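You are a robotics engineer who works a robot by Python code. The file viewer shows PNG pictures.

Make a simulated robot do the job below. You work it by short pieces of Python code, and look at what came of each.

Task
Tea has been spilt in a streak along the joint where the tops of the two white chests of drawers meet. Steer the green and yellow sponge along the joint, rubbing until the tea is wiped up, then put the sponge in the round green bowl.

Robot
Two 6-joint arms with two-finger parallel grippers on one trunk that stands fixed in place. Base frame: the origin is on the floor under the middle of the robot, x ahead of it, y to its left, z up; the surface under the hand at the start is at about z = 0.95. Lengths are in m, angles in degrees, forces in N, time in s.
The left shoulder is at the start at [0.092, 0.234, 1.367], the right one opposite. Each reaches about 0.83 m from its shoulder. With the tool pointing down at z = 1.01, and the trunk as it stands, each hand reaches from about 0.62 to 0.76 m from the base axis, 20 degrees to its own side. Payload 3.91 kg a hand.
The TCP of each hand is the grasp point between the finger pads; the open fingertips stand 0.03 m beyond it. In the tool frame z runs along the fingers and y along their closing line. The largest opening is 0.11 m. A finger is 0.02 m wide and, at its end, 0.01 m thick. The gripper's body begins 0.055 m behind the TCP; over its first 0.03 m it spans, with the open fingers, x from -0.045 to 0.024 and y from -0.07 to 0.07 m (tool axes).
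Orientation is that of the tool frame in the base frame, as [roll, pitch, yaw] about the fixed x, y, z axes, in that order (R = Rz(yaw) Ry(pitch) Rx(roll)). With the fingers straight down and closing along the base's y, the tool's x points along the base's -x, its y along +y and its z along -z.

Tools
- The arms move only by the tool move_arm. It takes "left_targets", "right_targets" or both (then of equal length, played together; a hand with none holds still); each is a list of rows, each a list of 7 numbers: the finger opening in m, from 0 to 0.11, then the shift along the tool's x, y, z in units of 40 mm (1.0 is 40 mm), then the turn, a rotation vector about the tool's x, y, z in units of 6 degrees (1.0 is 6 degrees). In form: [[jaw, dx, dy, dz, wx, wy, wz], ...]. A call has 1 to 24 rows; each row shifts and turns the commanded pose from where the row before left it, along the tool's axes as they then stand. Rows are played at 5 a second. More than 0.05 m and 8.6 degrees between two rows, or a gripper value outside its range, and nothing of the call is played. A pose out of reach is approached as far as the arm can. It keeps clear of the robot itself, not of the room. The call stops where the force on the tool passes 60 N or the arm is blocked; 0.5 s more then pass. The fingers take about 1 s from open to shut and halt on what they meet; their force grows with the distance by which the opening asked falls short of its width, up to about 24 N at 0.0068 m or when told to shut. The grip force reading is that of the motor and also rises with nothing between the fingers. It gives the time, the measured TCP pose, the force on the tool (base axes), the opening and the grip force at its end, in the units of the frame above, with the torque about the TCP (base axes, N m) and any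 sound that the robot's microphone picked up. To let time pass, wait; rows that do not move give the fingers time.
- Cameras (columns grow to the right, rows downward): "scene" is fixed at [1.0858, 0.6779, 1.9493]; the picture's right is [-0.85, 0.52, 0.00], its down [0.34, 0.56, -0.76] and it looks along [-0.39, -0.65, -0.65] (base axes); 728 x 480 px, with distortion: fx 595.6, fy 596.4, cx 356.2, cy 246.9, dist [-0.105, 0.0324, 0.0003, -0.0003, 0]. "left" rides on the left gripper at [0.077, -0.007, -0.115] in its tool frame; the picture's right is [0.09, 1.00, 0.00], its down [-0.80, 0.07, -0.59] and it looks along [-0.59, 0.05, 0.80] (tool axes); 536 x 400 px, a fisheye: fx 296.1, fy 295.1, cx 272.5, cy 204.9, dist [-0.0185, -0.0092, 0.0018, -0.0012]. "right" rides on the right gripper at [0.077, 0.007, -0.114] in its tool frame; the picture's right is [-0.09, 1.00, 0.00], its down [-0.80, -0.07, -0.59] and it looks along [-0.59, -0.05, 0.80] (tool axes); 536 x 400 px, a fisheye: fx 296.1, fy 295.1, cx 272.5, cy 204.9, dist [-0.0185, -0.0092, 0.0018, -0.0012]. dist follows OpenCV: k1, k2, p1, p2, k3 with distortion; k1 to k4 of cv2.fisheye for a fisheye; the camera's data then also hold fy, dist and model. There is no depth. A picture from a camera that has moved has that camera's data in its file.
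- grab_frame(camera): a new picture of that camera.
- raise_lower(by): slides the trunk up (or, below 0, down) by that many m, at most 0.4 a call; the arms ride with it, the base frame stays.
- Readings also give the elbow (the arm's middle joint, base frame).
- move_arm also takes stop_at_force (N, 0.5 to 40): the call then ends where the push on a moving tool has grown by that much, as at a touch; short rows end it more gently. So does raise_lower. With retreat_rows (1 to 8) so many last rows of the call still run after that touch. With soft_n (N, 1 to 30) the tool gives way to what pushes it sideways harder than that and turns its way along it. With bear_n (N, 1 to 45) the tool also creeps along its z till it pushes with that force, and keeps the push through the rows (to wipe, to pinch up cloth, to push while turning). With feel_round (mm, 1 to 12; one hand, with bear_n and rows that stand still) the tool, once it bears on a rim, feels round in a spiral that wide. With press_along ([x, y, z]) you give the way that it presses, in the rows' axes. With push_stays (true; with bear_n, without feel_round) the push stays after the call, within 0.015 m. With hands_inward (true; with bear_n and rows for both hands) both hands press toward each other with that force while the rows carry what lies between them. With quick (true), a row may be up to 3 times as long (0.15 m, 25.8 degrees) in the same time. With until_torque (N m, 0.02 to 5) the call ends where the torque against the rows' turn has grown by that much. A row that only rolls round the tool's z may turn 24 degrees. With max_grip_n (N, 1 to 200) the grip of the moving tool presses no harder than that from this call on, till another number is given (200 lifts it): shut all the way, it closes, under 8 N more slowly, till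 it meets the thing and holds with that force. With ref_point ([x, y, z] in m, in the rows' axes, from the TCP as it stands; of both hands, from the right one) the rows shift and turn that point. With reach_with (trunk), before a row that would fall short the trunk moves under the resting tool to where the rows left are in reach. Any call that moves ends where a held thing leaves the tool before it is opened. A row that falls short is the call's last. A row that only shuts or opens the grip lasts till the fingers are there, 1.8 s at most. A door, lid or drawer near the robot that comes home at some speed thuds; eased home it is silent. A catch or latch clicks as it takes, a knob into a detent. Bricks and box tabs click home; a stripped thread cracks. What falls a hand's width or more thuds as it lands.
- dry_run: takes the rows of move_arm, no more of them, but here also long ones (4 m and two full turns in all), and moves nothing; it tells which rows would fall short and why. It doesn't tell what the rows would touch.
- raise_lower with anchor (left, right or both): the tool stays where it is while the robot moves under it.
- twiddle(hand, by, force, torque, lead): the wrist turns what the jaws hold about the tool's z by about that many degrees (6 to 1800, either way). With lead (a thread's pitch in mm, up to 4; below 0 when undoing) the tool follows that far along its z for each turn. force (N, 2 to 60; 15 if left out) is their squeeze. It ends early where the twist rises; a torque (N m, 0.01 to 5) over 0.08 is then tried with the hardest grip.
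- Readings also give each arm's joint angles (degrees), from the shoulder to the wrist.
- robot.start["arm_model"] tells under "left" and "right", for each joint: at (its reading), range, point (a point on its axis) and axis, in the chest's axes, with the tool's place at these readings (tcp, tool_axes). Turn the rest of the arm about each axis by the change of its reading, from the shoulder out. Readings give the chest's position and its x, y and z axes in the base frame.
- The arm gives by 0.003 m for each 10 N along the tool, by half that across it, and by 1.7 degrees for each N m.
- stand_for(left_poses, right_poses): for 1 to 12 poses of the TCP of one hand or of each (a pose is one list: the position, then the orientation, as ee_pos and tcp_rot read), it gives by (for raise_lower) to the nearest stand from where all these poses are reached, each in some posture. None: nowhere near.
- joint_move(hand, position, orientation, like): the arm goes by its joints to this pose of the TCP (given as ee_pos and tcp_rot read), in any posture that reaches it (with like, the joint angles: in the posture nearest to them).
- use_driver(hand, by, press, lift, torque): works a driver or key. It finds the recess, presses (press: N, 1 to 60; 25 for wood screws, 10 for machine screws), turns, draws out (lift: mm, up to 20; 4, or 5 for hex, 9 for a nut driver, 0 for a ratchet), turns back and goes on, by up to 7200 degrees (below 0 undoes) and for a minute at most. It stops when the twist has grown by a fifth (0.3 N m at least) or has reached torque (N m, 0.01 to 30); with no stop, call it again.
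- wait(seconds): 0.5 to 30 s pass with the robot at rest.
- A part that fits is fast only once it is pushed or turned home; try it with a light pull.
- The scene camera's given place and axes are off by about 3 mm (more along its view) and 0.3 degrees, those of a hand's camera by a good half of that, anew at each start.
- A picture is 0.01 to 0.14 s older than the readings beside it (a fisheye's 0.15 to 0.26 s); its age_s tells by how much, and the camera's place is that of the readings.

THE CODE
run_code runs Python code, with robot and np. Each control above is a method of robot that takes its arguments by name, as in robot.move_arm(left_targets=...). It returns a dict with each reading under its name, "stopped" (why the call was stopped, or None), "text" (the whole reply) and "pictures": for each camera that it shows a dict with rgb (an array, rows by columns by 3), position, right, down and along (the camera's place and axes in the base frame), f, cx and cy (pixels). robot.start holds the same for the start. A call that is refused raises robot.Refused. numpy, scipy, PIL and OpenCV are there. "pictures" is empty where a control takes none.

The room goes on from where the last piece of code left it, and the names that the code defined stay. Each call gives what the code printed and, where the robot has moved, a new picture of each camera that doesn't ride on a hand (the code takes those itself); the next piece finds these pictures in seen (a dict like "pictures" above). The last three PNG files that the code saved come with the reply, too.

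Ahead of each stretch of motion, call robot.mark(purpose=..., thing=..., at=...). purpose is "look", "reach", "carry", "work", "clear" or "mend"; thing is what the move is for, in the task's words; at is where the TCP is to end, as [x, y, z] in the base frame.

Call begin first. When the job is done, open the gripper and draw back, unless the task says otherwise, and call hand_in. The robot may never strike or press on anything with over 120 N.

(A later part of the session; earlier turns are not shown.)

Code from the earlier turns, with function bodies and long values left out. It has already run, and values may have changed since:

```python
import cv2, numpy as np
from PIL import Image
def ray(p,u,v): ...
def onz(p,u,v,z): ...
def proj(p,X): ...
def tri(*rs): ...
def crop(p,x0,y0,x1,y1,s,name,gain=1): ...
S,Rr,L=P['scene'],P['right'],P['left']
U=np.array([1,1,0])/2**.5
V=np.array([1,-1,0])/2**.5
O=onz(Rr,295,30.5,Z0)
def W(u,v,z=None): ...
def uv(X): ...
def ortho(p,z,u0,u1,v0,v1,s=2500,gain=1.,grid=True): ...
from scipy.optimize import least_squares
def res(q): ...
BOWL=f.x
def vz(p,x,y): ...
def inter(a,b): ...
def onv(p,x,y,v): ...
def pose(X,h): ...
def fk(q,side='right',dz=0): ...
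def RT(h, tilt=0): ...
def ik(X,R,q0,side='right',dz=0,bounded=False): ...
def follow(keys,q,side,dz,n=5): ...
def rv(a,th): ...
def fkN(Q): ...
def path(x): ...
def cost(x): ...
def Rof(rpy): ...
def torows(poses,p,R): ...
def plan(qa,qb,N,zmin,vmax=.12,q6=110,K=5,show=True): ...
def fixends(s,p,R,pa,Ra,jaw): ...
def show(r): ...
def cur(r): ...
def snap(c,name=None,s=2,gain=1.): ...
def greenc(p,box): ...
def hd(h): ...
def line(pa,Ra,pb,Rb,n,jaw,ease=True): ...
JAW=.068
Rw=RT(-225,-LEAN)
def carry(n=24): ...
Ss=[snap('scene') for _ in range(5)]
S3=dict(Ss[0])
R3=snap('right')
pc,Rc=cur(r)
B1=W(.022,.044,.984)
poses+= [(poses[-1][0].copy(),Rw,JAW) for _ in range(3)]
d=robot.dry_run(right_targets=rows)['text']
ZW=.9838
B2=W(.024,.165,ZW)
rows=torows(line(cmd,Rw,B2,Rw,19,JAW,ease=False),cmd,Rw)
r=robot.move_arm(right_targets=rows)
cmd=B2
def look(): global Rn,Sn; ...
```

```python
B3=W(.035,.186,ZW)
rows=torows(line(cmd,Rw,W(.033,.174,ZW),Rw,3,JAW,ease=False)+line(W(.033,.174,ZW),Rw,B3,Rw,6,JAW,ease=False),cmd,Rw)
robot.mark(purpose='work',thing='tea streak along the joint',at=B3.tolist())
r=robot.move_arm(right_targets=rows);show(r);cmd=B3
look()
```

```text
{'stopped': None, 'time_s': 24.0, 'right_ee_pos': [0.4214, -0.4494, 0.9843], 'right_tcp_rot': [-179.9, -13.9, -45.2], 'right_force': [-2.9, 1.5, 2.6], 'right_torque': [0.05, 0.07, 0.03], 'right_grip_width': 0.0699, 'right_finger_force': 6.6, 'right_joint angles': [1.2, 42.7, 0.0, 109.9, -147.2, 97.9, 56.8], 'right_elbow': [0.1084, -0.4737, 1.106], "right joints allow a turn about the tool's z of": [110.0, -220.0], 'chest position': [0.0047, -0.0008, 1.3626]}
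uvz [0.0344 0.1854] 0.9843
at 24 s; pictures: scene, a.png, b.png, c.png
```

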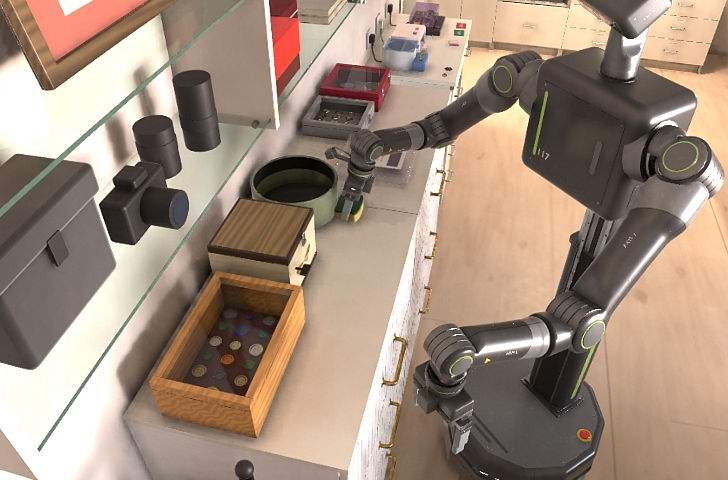

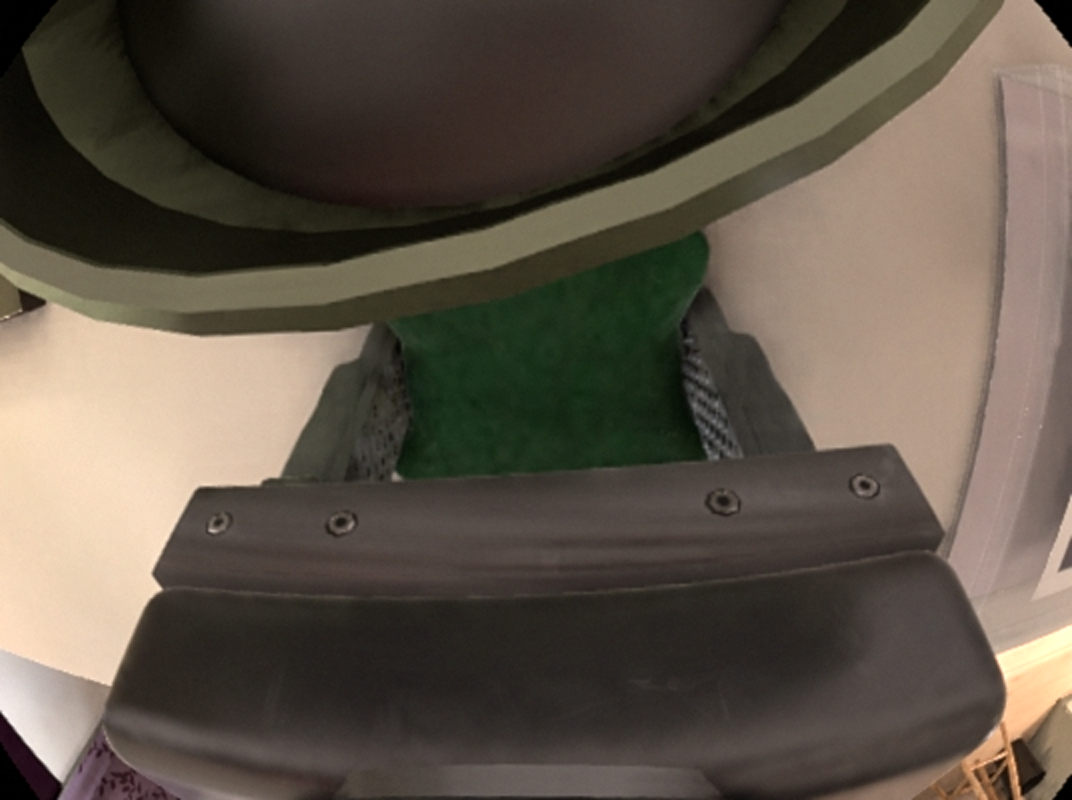

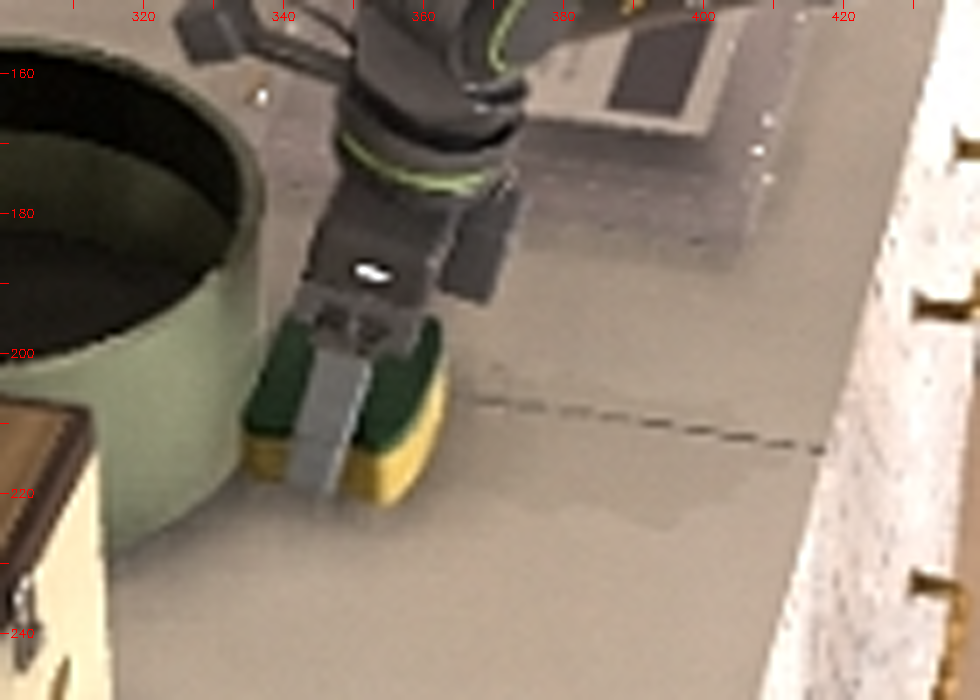

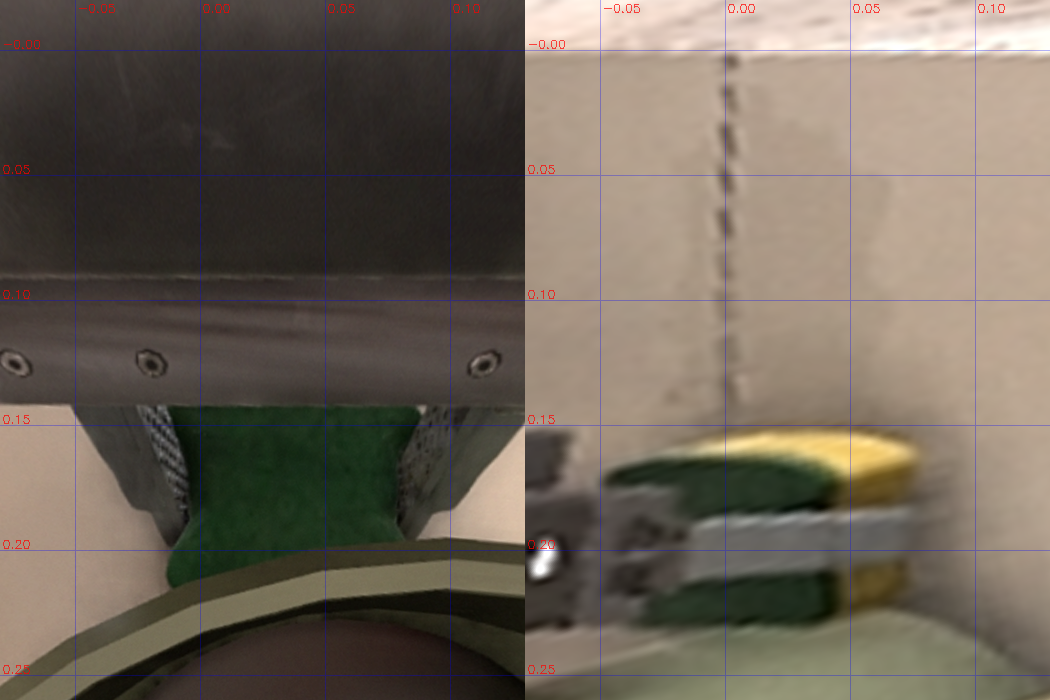

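```python
ZW=.9832
def stroke(pts,z=None):
    global cmd,r
    poses=[(W(u,v,ZW if z is None else z),Rw,JAW) for u,v in pts]
    rows=torows(poses,cmd,Rw)
    d=robot.dry_run(right_targets=rows)['text']
    assert 'every row' in d,d
    robot.mark(purpose='work',thing='tea streak along the joint',at=poses[-1][0].tolist())
    r=robot.move_arm(right_targets=rows);show(r)
    cmd=poses[-1][0] if r['stopped'] is None else cur(r)[0]
pts=[(.031,.187),(.026,.1875),(.021,.1875),(.016,.1875),(.012,.186),(.010,.181)]+[(.010,v) for v in np.linspace(.173,.045,17)]+[(.012,.039)]
stroke(pts);look()
```

```text
{'stopped': None, 'time_s': 29.2, 'right_ee_pos': [0.3034, -0.3632, 0.9816], 'right_tcp_rot': [179.9, -14.4, -44.8], 'right_force': [2.1, -3.2, 4.6], 'right_torque': [-0.09, -0.01, 0.0], 'right_grip_width': 0.0699, 'right_finger_force': 6.7, 'right_joint angles': [-15.5, 29.9, 0.0, 134.9, -161.3, 106.9, 59.2], 'right_elbow': [0.0022, -0.4053, 1.0641], "right joints allow a turn about the tool's z of": [110.0, -230.0], 'chest position': [0.0049, -0.0011, 1.3626]}
uvz [0.0119 0.041 ] 0.9816
at 29 s; pictures: scene, a.png, b.png, c.png
```

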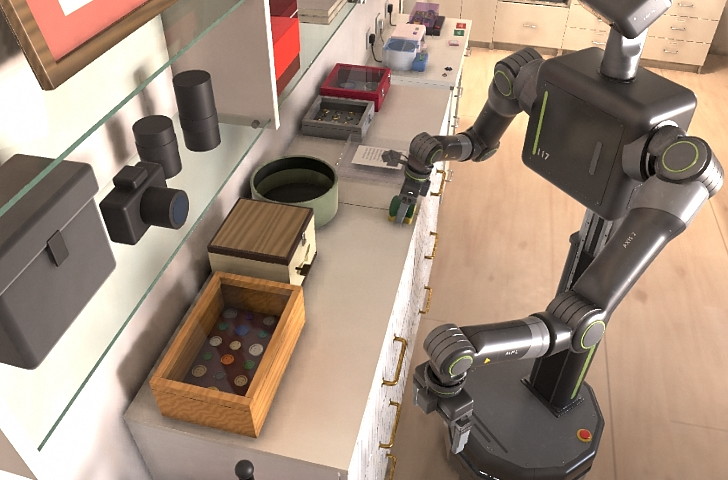

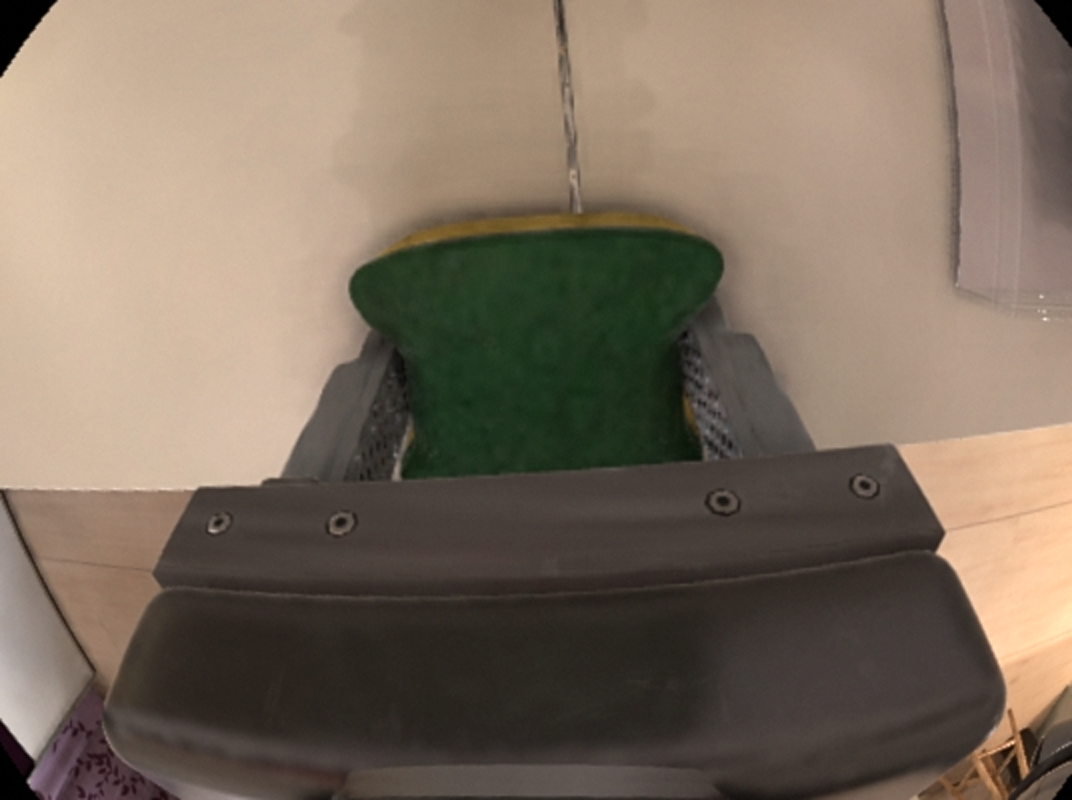

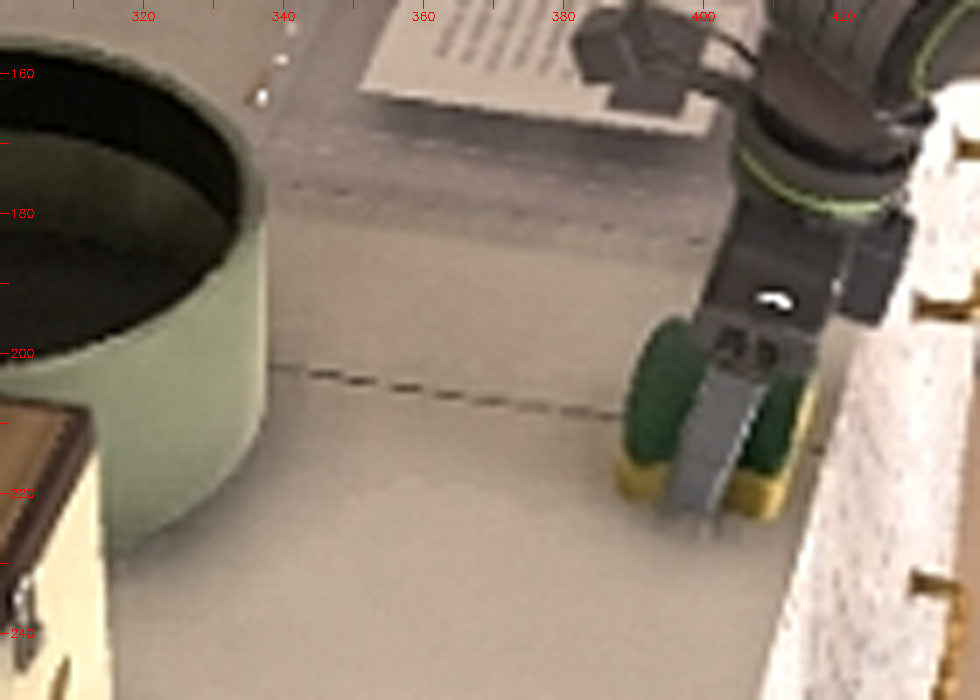

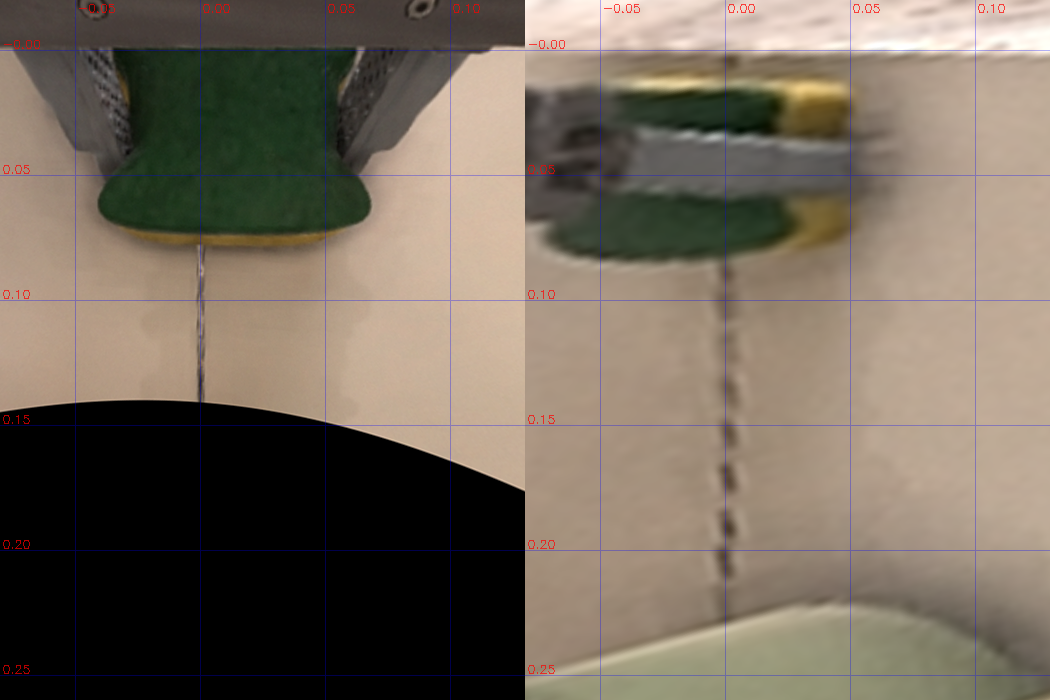

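```python
def avg(c,n=8):
    a=[snap(c) for _ in range(n)];p=dict(a[0]);p['rgb']=np.mean([x['rgb'] for x in a],0).astype(np.float32);return p
def samp(p,u,v):
    px=proj(p,[W(u+a,v+b,.947) for a in(-.002,0,.002) for b in(-.006,-.003,0,.003,.006)]).astype(np.float32)
    return cv2.remap(p['rgb'].astype(np.float32),px[None,:,0],px[None,:,1],cv2.INTER_LINEAR)[0].mean(0)
Ra=avg('right');Sa=avg('scene')
for u in np.arange(-.05,.1,.01): print(round(u,2),samp(Ra,u,.125).round(1),samp(Sa,u,.125).round(1),samp(S,u,.125).round(1))
pts=[(.019,.039),(.027,.040),(.033,.045)]+[(.034,v) for v in np.linspace(.054,.16,13)]
stroke(pts);look()
Sb=avg('scene')
for u in np.arange(-.05,.1,.01): print(round(u,2),samp(Sb,u,.06).round(1),samp(S,u,.06).round(1))
```

```text
-0.05 [137.1 117.9 101. ] [170.3 149.3 129.4] [181.1 160.1 140.8]
-0.04 [138.3 118.9 102. ] [168.8 148.2 128.6] [182.8 161.9 142.8]
-0.03 [139.6 120.2 103.4] [168.8 148.2 128.3] [184.2 163.7 144.4]
-0.02 [139.5 120.2 103. ] [168.9 148.3 128.5] [176.  154.6 132.1]
-0.01 [136.5 117.5  99.7] [164.5 144.8 124.8] [145.3 121.   91.1]
0.0 [110.7  95.6  81. ] [142.7 124.4 105.1] [131.6 107.4  75. ]
0.01 [129.  110.5  92.6] [160.9 141.3 120.9] [145.  118.6  83.9]
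0.02 [128.4 110.2  92.3] [161.5 141.3 120.3] [145.9 118.4  83. ]
0.03 [130.1 112.3  94.3] [162.1 142.5 121.3] [146.2 119.6  83.8]
0.04 [134.2 116.2  98.4] [165.4 146.  125.4] [148.1 121.8  87.2]
0.05 [139.4 121.5 104. ] [172.  152.8 133.2] [147.7 123.7  91.5]
0.06 [148.7 131.1 113.7] [181.4 161.9 142.7] [176.9 156.  131.5]
0.07 [151.5 134.3 117. ] [186.7 166.6 147.4] [191.1 171.4 152. ]
0.08 [153.1 134.7 117.7] [188.4 167.6 147.9] [192.7 171.4 152.7]
0.09 [153.  135.3 118.1] [189.3 168.4 148.4] [193.8 172.4 153. ]
0.1 [153.5 135.8 118.4] [190.7 169.7 149.9] [194.1 173.5 152.7]
{'stopped': None, 'time_s': 32.9, 'right_ee_pos': [0.4031, -0.4316, 0.983], 'right_tcp_rot': [180.0, -14.1, -44.9], 'right_force': [-0.9, 1.1, 2.8], 'right_torque': [0.01, -0.03, 0.05], 'right_grip_width': 0.0699, 'right_finger_force': 6.5, 'right_joint angles': [-1.3, 41.0, 0.0, 114.7, -149.2, 99.9, 58.3], 'right_elbow': [0.0891, -0.4639, 1.1006], "right joints allow a turn about the tool's z of": [110.0, -230.0], 'chest position': [0.0051, -0.0011, 1.3625]}
uvz [0.034  0.1598] 0.983
-0.05 [170.2 152.4 135. ] [187.7 167.3 148.8]
-0.04 [169.9 152.1 134.7] [188.7 168.8 150. ]
-0.03 [170.9 152.9 135.6] [189.8 169.8 150.2]
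-0.02 [172.7 154.3 136.6] [191.1 170.9 150.6]
-0.01 [170.8 152.5 134.5] [161.6 140.2 114.5]
0.0 [151.7 134.8 117.2] [126.2 102.4  71.7]
0.01 [172.8 154.7 136.3] [147.7 121.2  86.5]
0.02 [174.  155.5 136.8] [147.8 120.2  83.8]
0.03 [175.3 156.6 137.5] [149.5 122.4  86.1]
0.04 [176.4 157.2 137.8] [150.4 124.2  89.2]
0.05 [179.1 159.3 140. ] [153.9 129.2  98.6]
0.06 [180.8 160.8 141.9] [191.5 168.9 147.7]
0.07 [187.7 167.8 148.7] [197.8 175.9 156.9]
0.08 [187.3 167.3 148. ] [197.6 175.2 156.7]
0.09 [186.7 166.3 146.8] [196.3 174.5 155.2]
0.1 [188.1 167.7 147.9] [196.8 174.9 155.4]
at 33 s; pictures: scene, a.png, b.png, c.png
```

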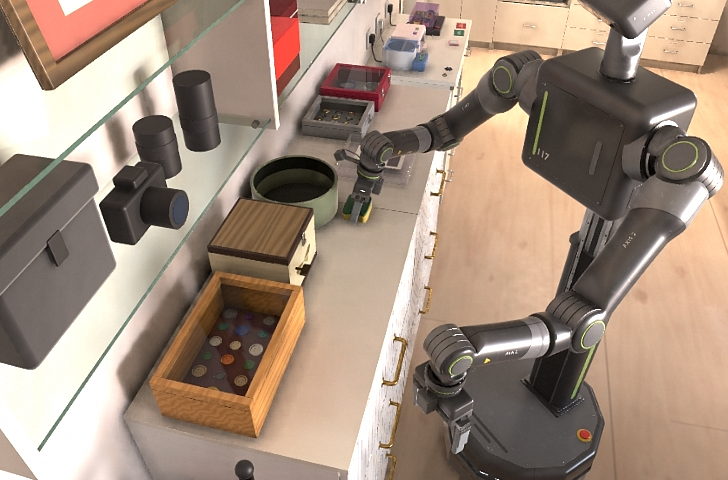

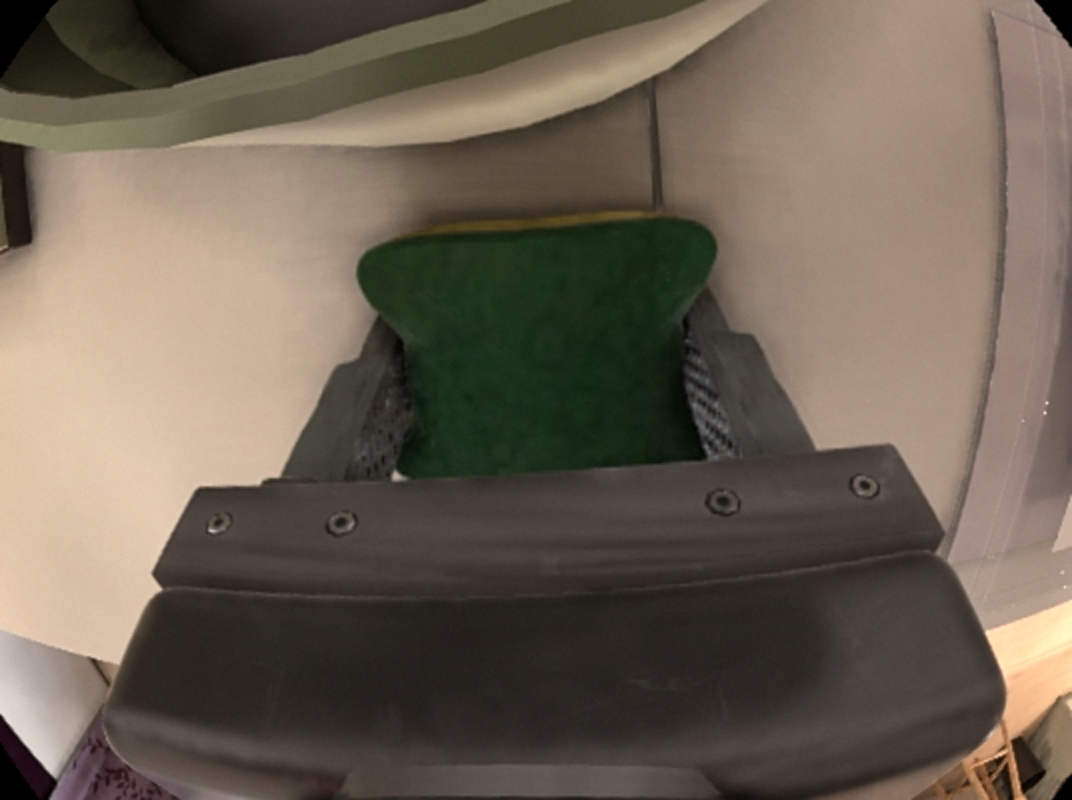

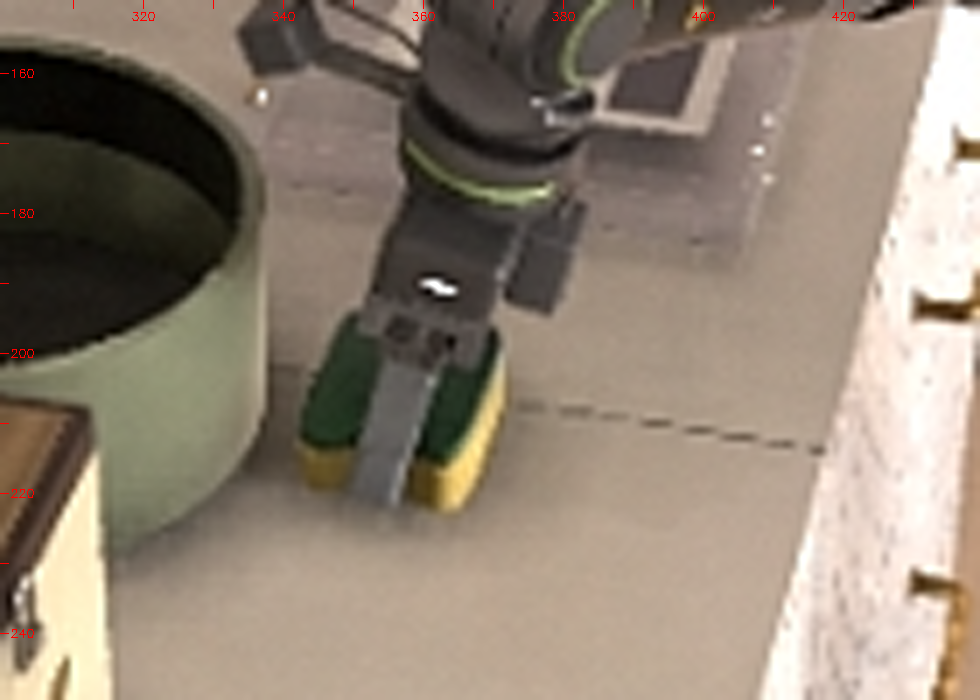

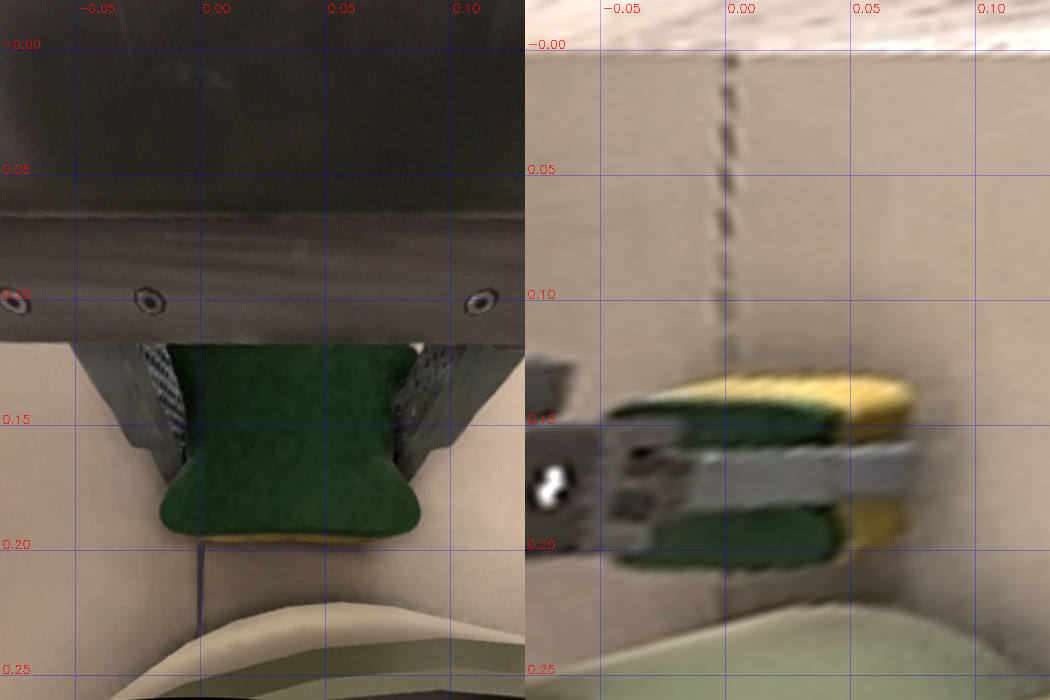

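```python
def orthof(p,u0=-.1,u1=.16,v0=-.01,v1=.25,s=2000):
    us=np.arange(u0,u1,1/s); vs=np.arange(v0,v1,1/s);uu,vv=np.meshgrid(us,vs)
    X=O[None]+uu.reshape(-1,1)*U+vv.reshape(-1,1)*V; X[:,2]=.9468
    px=proj(p,X).reshape(len(vs),len(us),2).astype(np.float32)
    return cv2.remap(p['rgb'].astype(np.float32),px[...,0],px[...,1],cv2.INTER_CUBIC)
def enh(p):
    o=orthof(p);g=o.mean(2);m=np.median(g[40:200,380:500]);a=np.clip((g/m-.8)/.25,0,1)*255
    c=o[...,2]/np.maximum(o[...,0],1);c0=np.median(c[40:200,380:500]);b=np.clip((c-c0+.06)/.09,0,1)*255
    return np.vstack([a,b]).astype(np.uint8)
Image.fromarray(np.hstack([enh(S),enh(Sa),enh(Sb)])).save('a.png')
Rb=avg('right')
def eh(p,lo,hi): return cv2.resize(np.clip((p['rgb'][0:150,120:420]-lo)/(hi-lo)*255,0,255).astype(np.uint8),None,fx=3.5,fy=3.5,interpolation=cv2.INTER_CUBIC)
Image.fromarray(np.vstack([eh(Ra,80,160),eh(Rb,40,150)])).save('b.png')
```

```text
at 33 s; pictures: a.png, b.png
```

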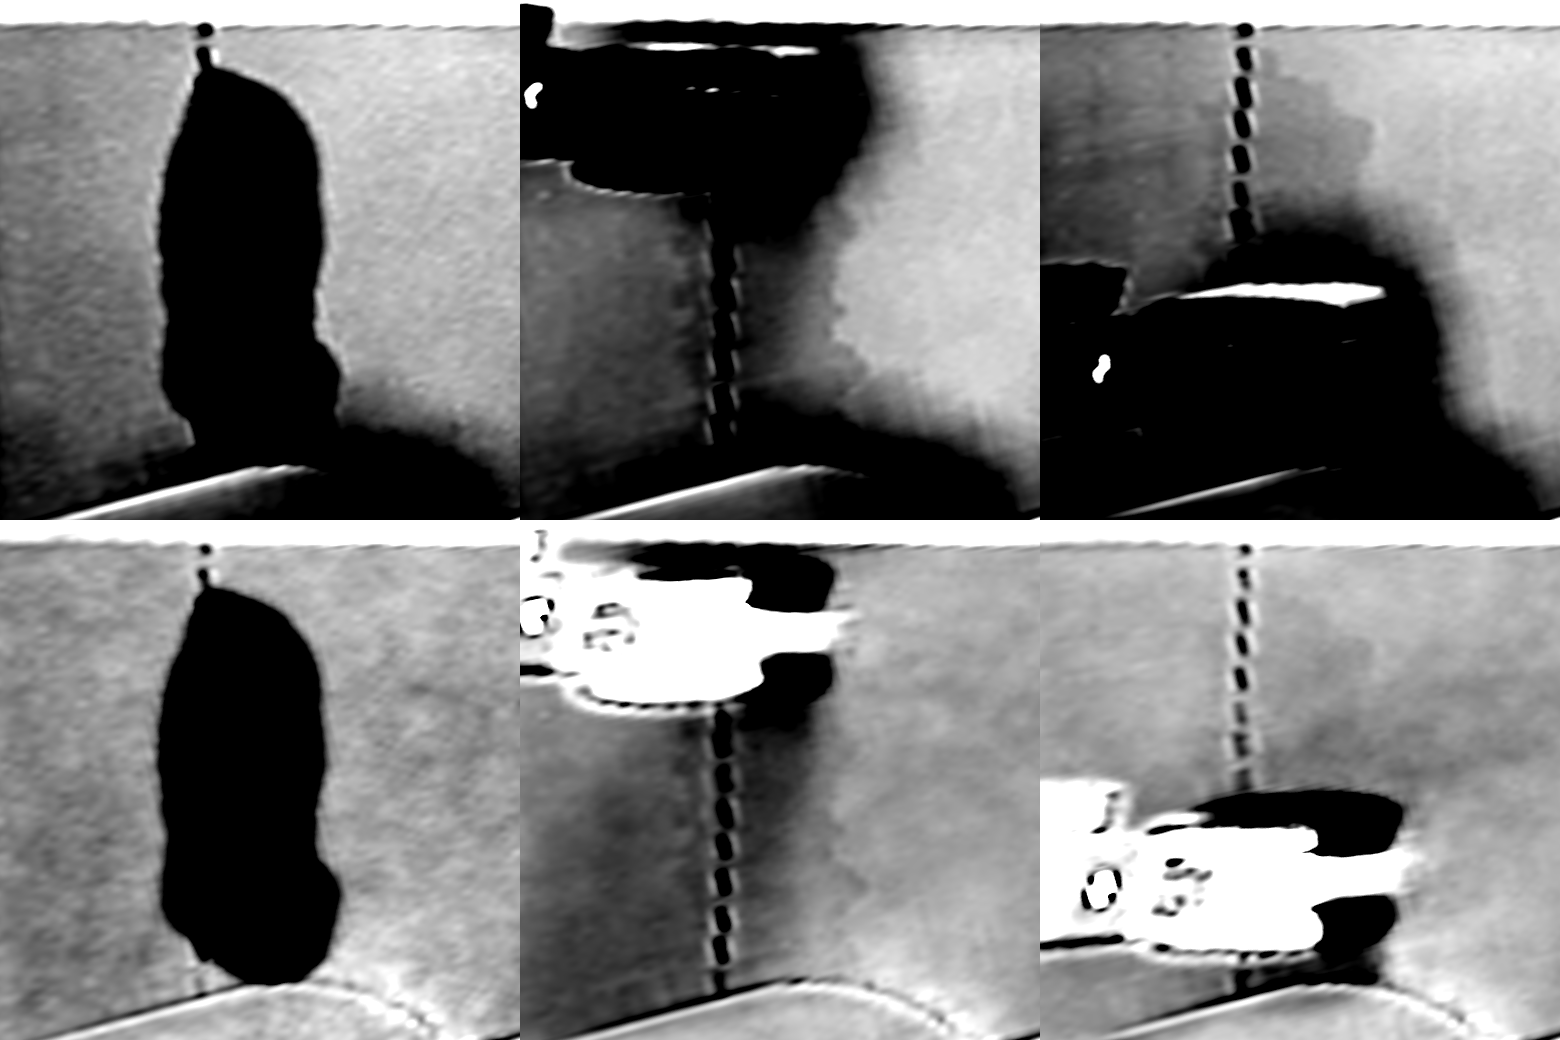

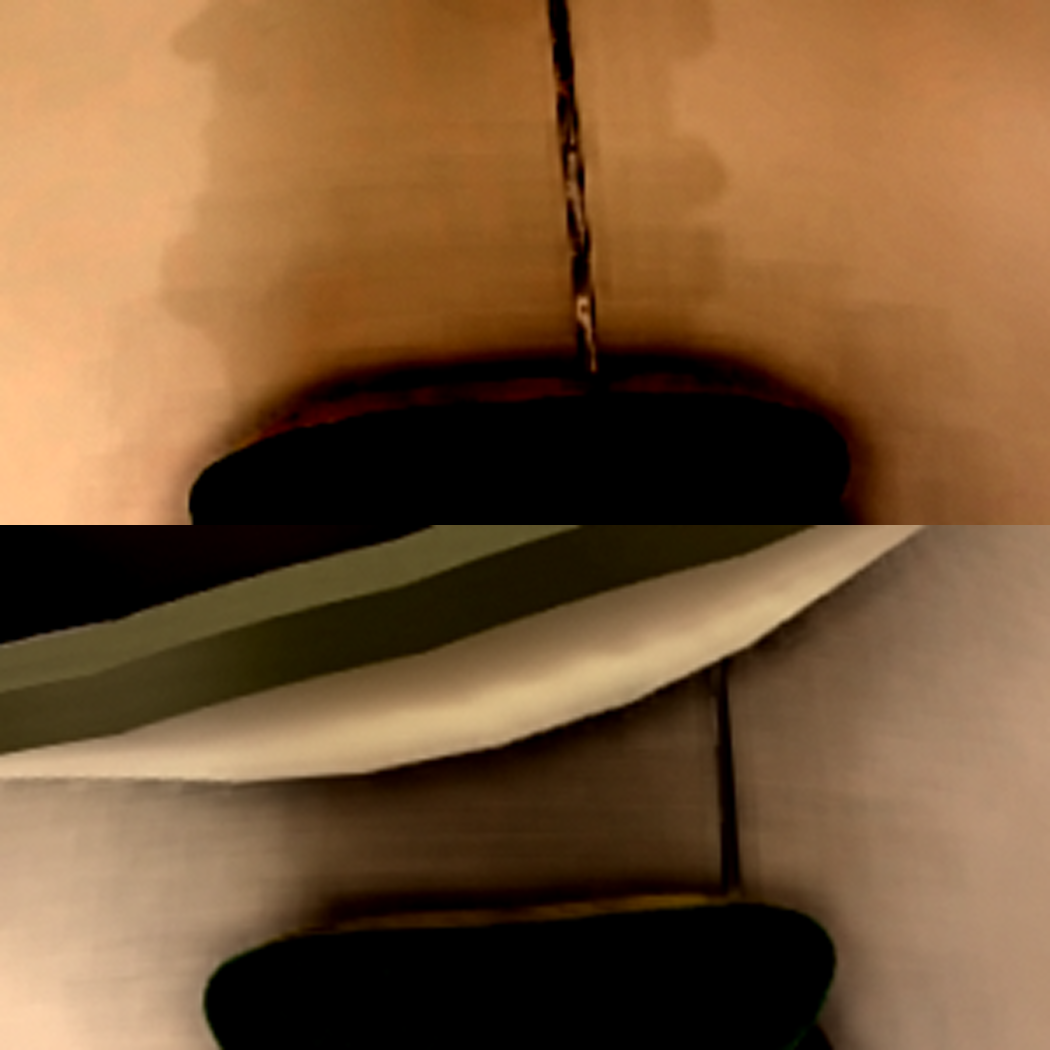

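```python
flS=[(235+x/6-.5,135+y/6-.5) for x,y in [(175,355),(225,320),(300,297),(400,287),(480,297),(550,322)]]
flR=[(120+x/4-.5,10+y/4-.5) for x,y in [(225,800),(280,838),(370,855),(450,840),(510,800),(535,765)]]
def res(q):
    return [np.linalg.norm(uv(onz(p,x,y,q[0]))-BOWL[:2])-q[1] for p,pts in((S,flS),(Rr,flR)) for x,y in pts]
f=least_squares(res,[.96,.1]);print('floor z, radius',f.x,np.abs(f.fun).max())
J2=.075
way=[(.034,.168,ZW,JAW),(.034,.176,ZW,JAW),(.034,.182,ZW,JAW),(.034,.185,ZW,JAW),(.034,.183,ZW+.002,JAW),(.035,.177,.992,J2),(.036,.172,1.005,J2),(.037,.169,1.023,J2),(.038,.168,1.045,J2),(.039,.168,1.068,J2),(.040,.169,1.089,J2),(.041,.172,1.105,J2),(.042,.178,1.114,J2)]
poses=[(W(u,v,z),Rw,j) for u,v,z,j in way];rows=torows(poses,cmd,Rw)
d=robot.dry_run(right_targets=rows)['text'];print(d)
if 'every row' in d:
    robot.mark(purpose='work',thing='tea streak along the joint',at=poses[3][0].tolist())
    r=robot.move_arm(right_targets=rows[:4]);show(r)
    assert r['stopped'] is None
    robot.mark(purpose='carry',thing='green and yellow sponge',at=W(.053,.325,1.0).tolist())
    r=robot.move_arm(right_targets=rows[4:]);show(r);cmd=poses[-1][0] if r['stopped'] is None else cur(r)[0]
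    Rn=snap('right','a.png',2,1.4);Sc=avg('scene');crop(Sc,270,90,440,250,6,'b.png');Image.fromarray(np.hstack([enh(Sb),enh(Sc)])).save('c.png')
```

```text
floor z, radius [0.9566 0.1094] 0.004638204208385385
every row is in reach
{'stopped': None, 'time_s': 33.9, 'right_ee_pos': [0.4206, -0.4485, 0.9833], 'right_tcp_rot': [180.0, -14.0, -44.9], 'right_force': [-1.8, 3.5, 4.0], 'right_torque': [0.02, 0.02, 0.06], 'right_grip_width': 0.0699, 'right_finger_force': 6.6, 'right_joint angles': [1.0, 42.6, 0.0, 109.9, -147.4, 97.9, 56.6], 'right_elbow': [0.1048, -0.4709, 1.1074], "right joints allow a turn about the tool's z of": [110.0, -220.0], 'chest position': [0.0049, -0.0007, 1.3626]}
uvz [0.0344 0.1842] 0.9833
{'stopped': None, 'time_s': 36.8, 'right_ee_pos': [0.4221, -0.4391, 1.1116], 'right_tcp_rot': [-179.9, -13.8, -44.9], 'right_force': [0.2, 0.0, -0.2], 'right_torque': [0.0, -0.01, 0.0], 'right_grip_width': 0.076, 'right_finger_force': 5.0, 'right_joint angles': [10.4, 58.0, 0.0, 121.4, -127.3, 110.8, 71.1], 'right_elbow': [0.151, -0.5317, 1.1879], "right joints allow a turn about the tool's z of": [100.0, -240.0], 'chest position': [0.0056, -0.0013, 1.3603]}
uvz [0.0421 0.1786] 1.1116
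at 37 s; pictures: scene, a.png, b.png, c.png
```

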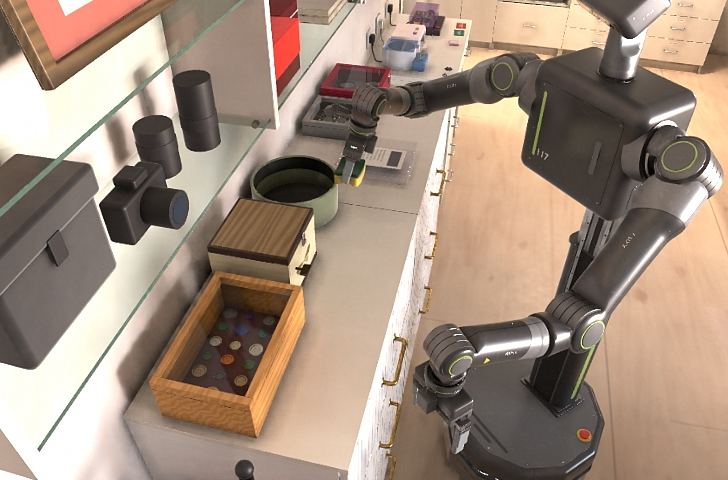

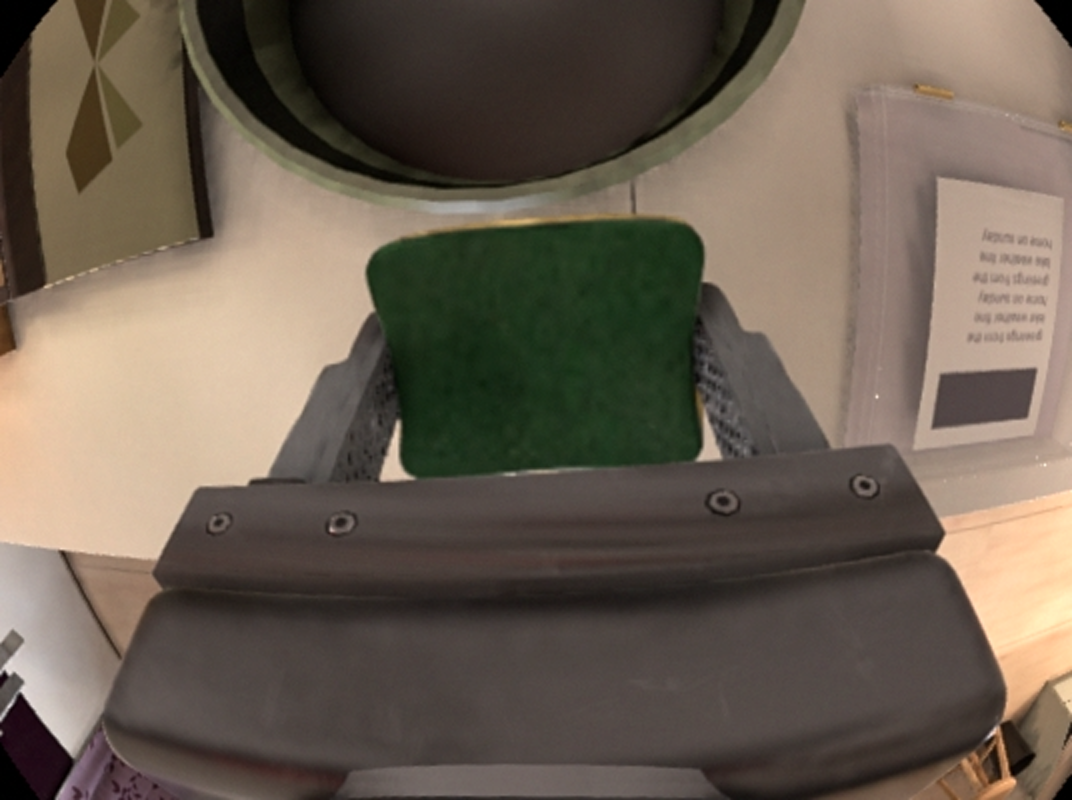

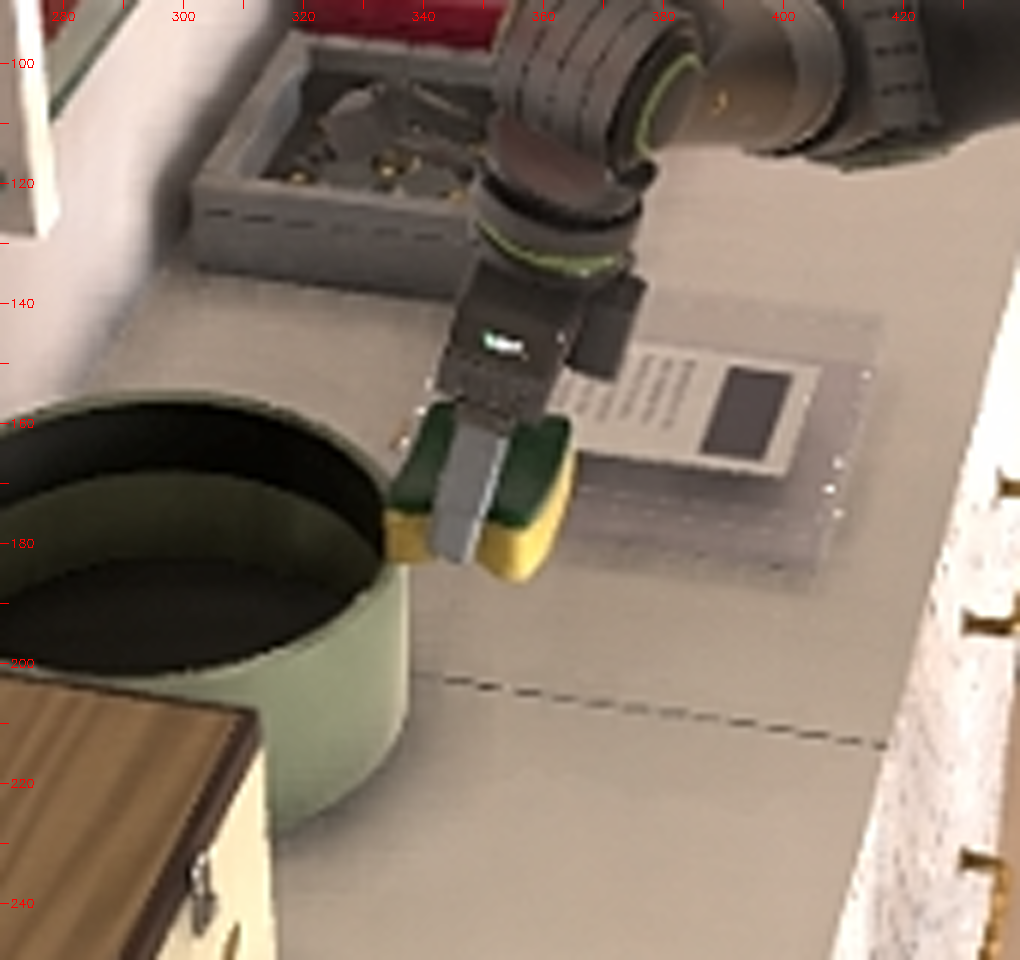

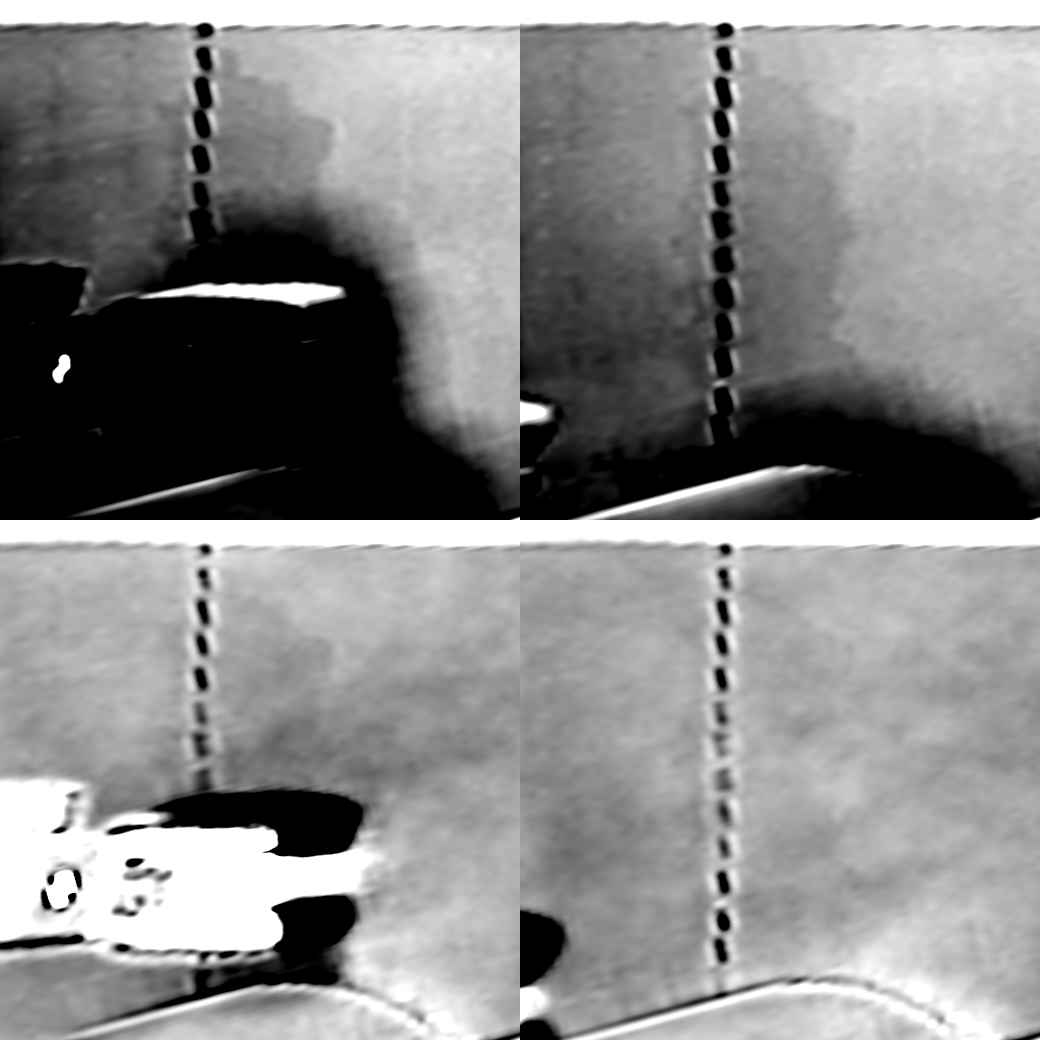

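```python
way=[(.043,.190,1.117),(.045,.210,1.118),(.047,.234,1.118),(.049,.260,1.117),(.051,.284,1.113),(.052,.303,1.103),(.053,.316,1.087),(.053,.323,1.067),(.053,.327,1.047),(.053,.329,1.029),(.053,.330,1.015),(.053,.330,1.006),(.053,.330,1.001),(.053,.330,.998)]
poses=[(W(u,v,z),Rw,J2) for u,v,z in way];rows=torows(poses,cmd,Rw)
d=robot.dry_run(right_targets=rows)['text'];print(d)
if 'every row' in d:
    robot.mark(purpose='carry',thing='green and yellow sponge',at=poses[-1][0].tolist())
    r=robot.move_arm(right_targets=rows);show(r);cmd=poses[-1][0] if r['stopped'] is None else cur(r)[0]
    Rn=snap('right','a.png',2,1.4);Sn=snap('scene');crop(Sn,240,90,410,250,6,'b.png')
```

```text
every row is in reach
{'stopped': None, 'time_s': 39.9, 'right_ee_pos': [0.5375, -0.5394, 0.9968], 'right_tcp_rot': [-179.8, -14.0, -45.0], 'right_force': [-0.1, 0.2, 0.2], 'right_torque': [0.0, -0.03, -0.01], 'right_grip_width': 0.0761, 'right_finger_force': 5.3, 'right_joint angles': [21.1, 44.6, 0.0, 77.7, -146.2, 90.6, 40.5], 'right_elbow': [0.2135, -0.4742, 1.1407], "right joints allow a turn about the tool's z of": [130.0, -210.0], 'chest position': [0.0059, -0.0012, 1.3603]}
uvz [0.0528 0.3311] 0.9968
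at 40 s; pictures: scene, a.png, b.png
```

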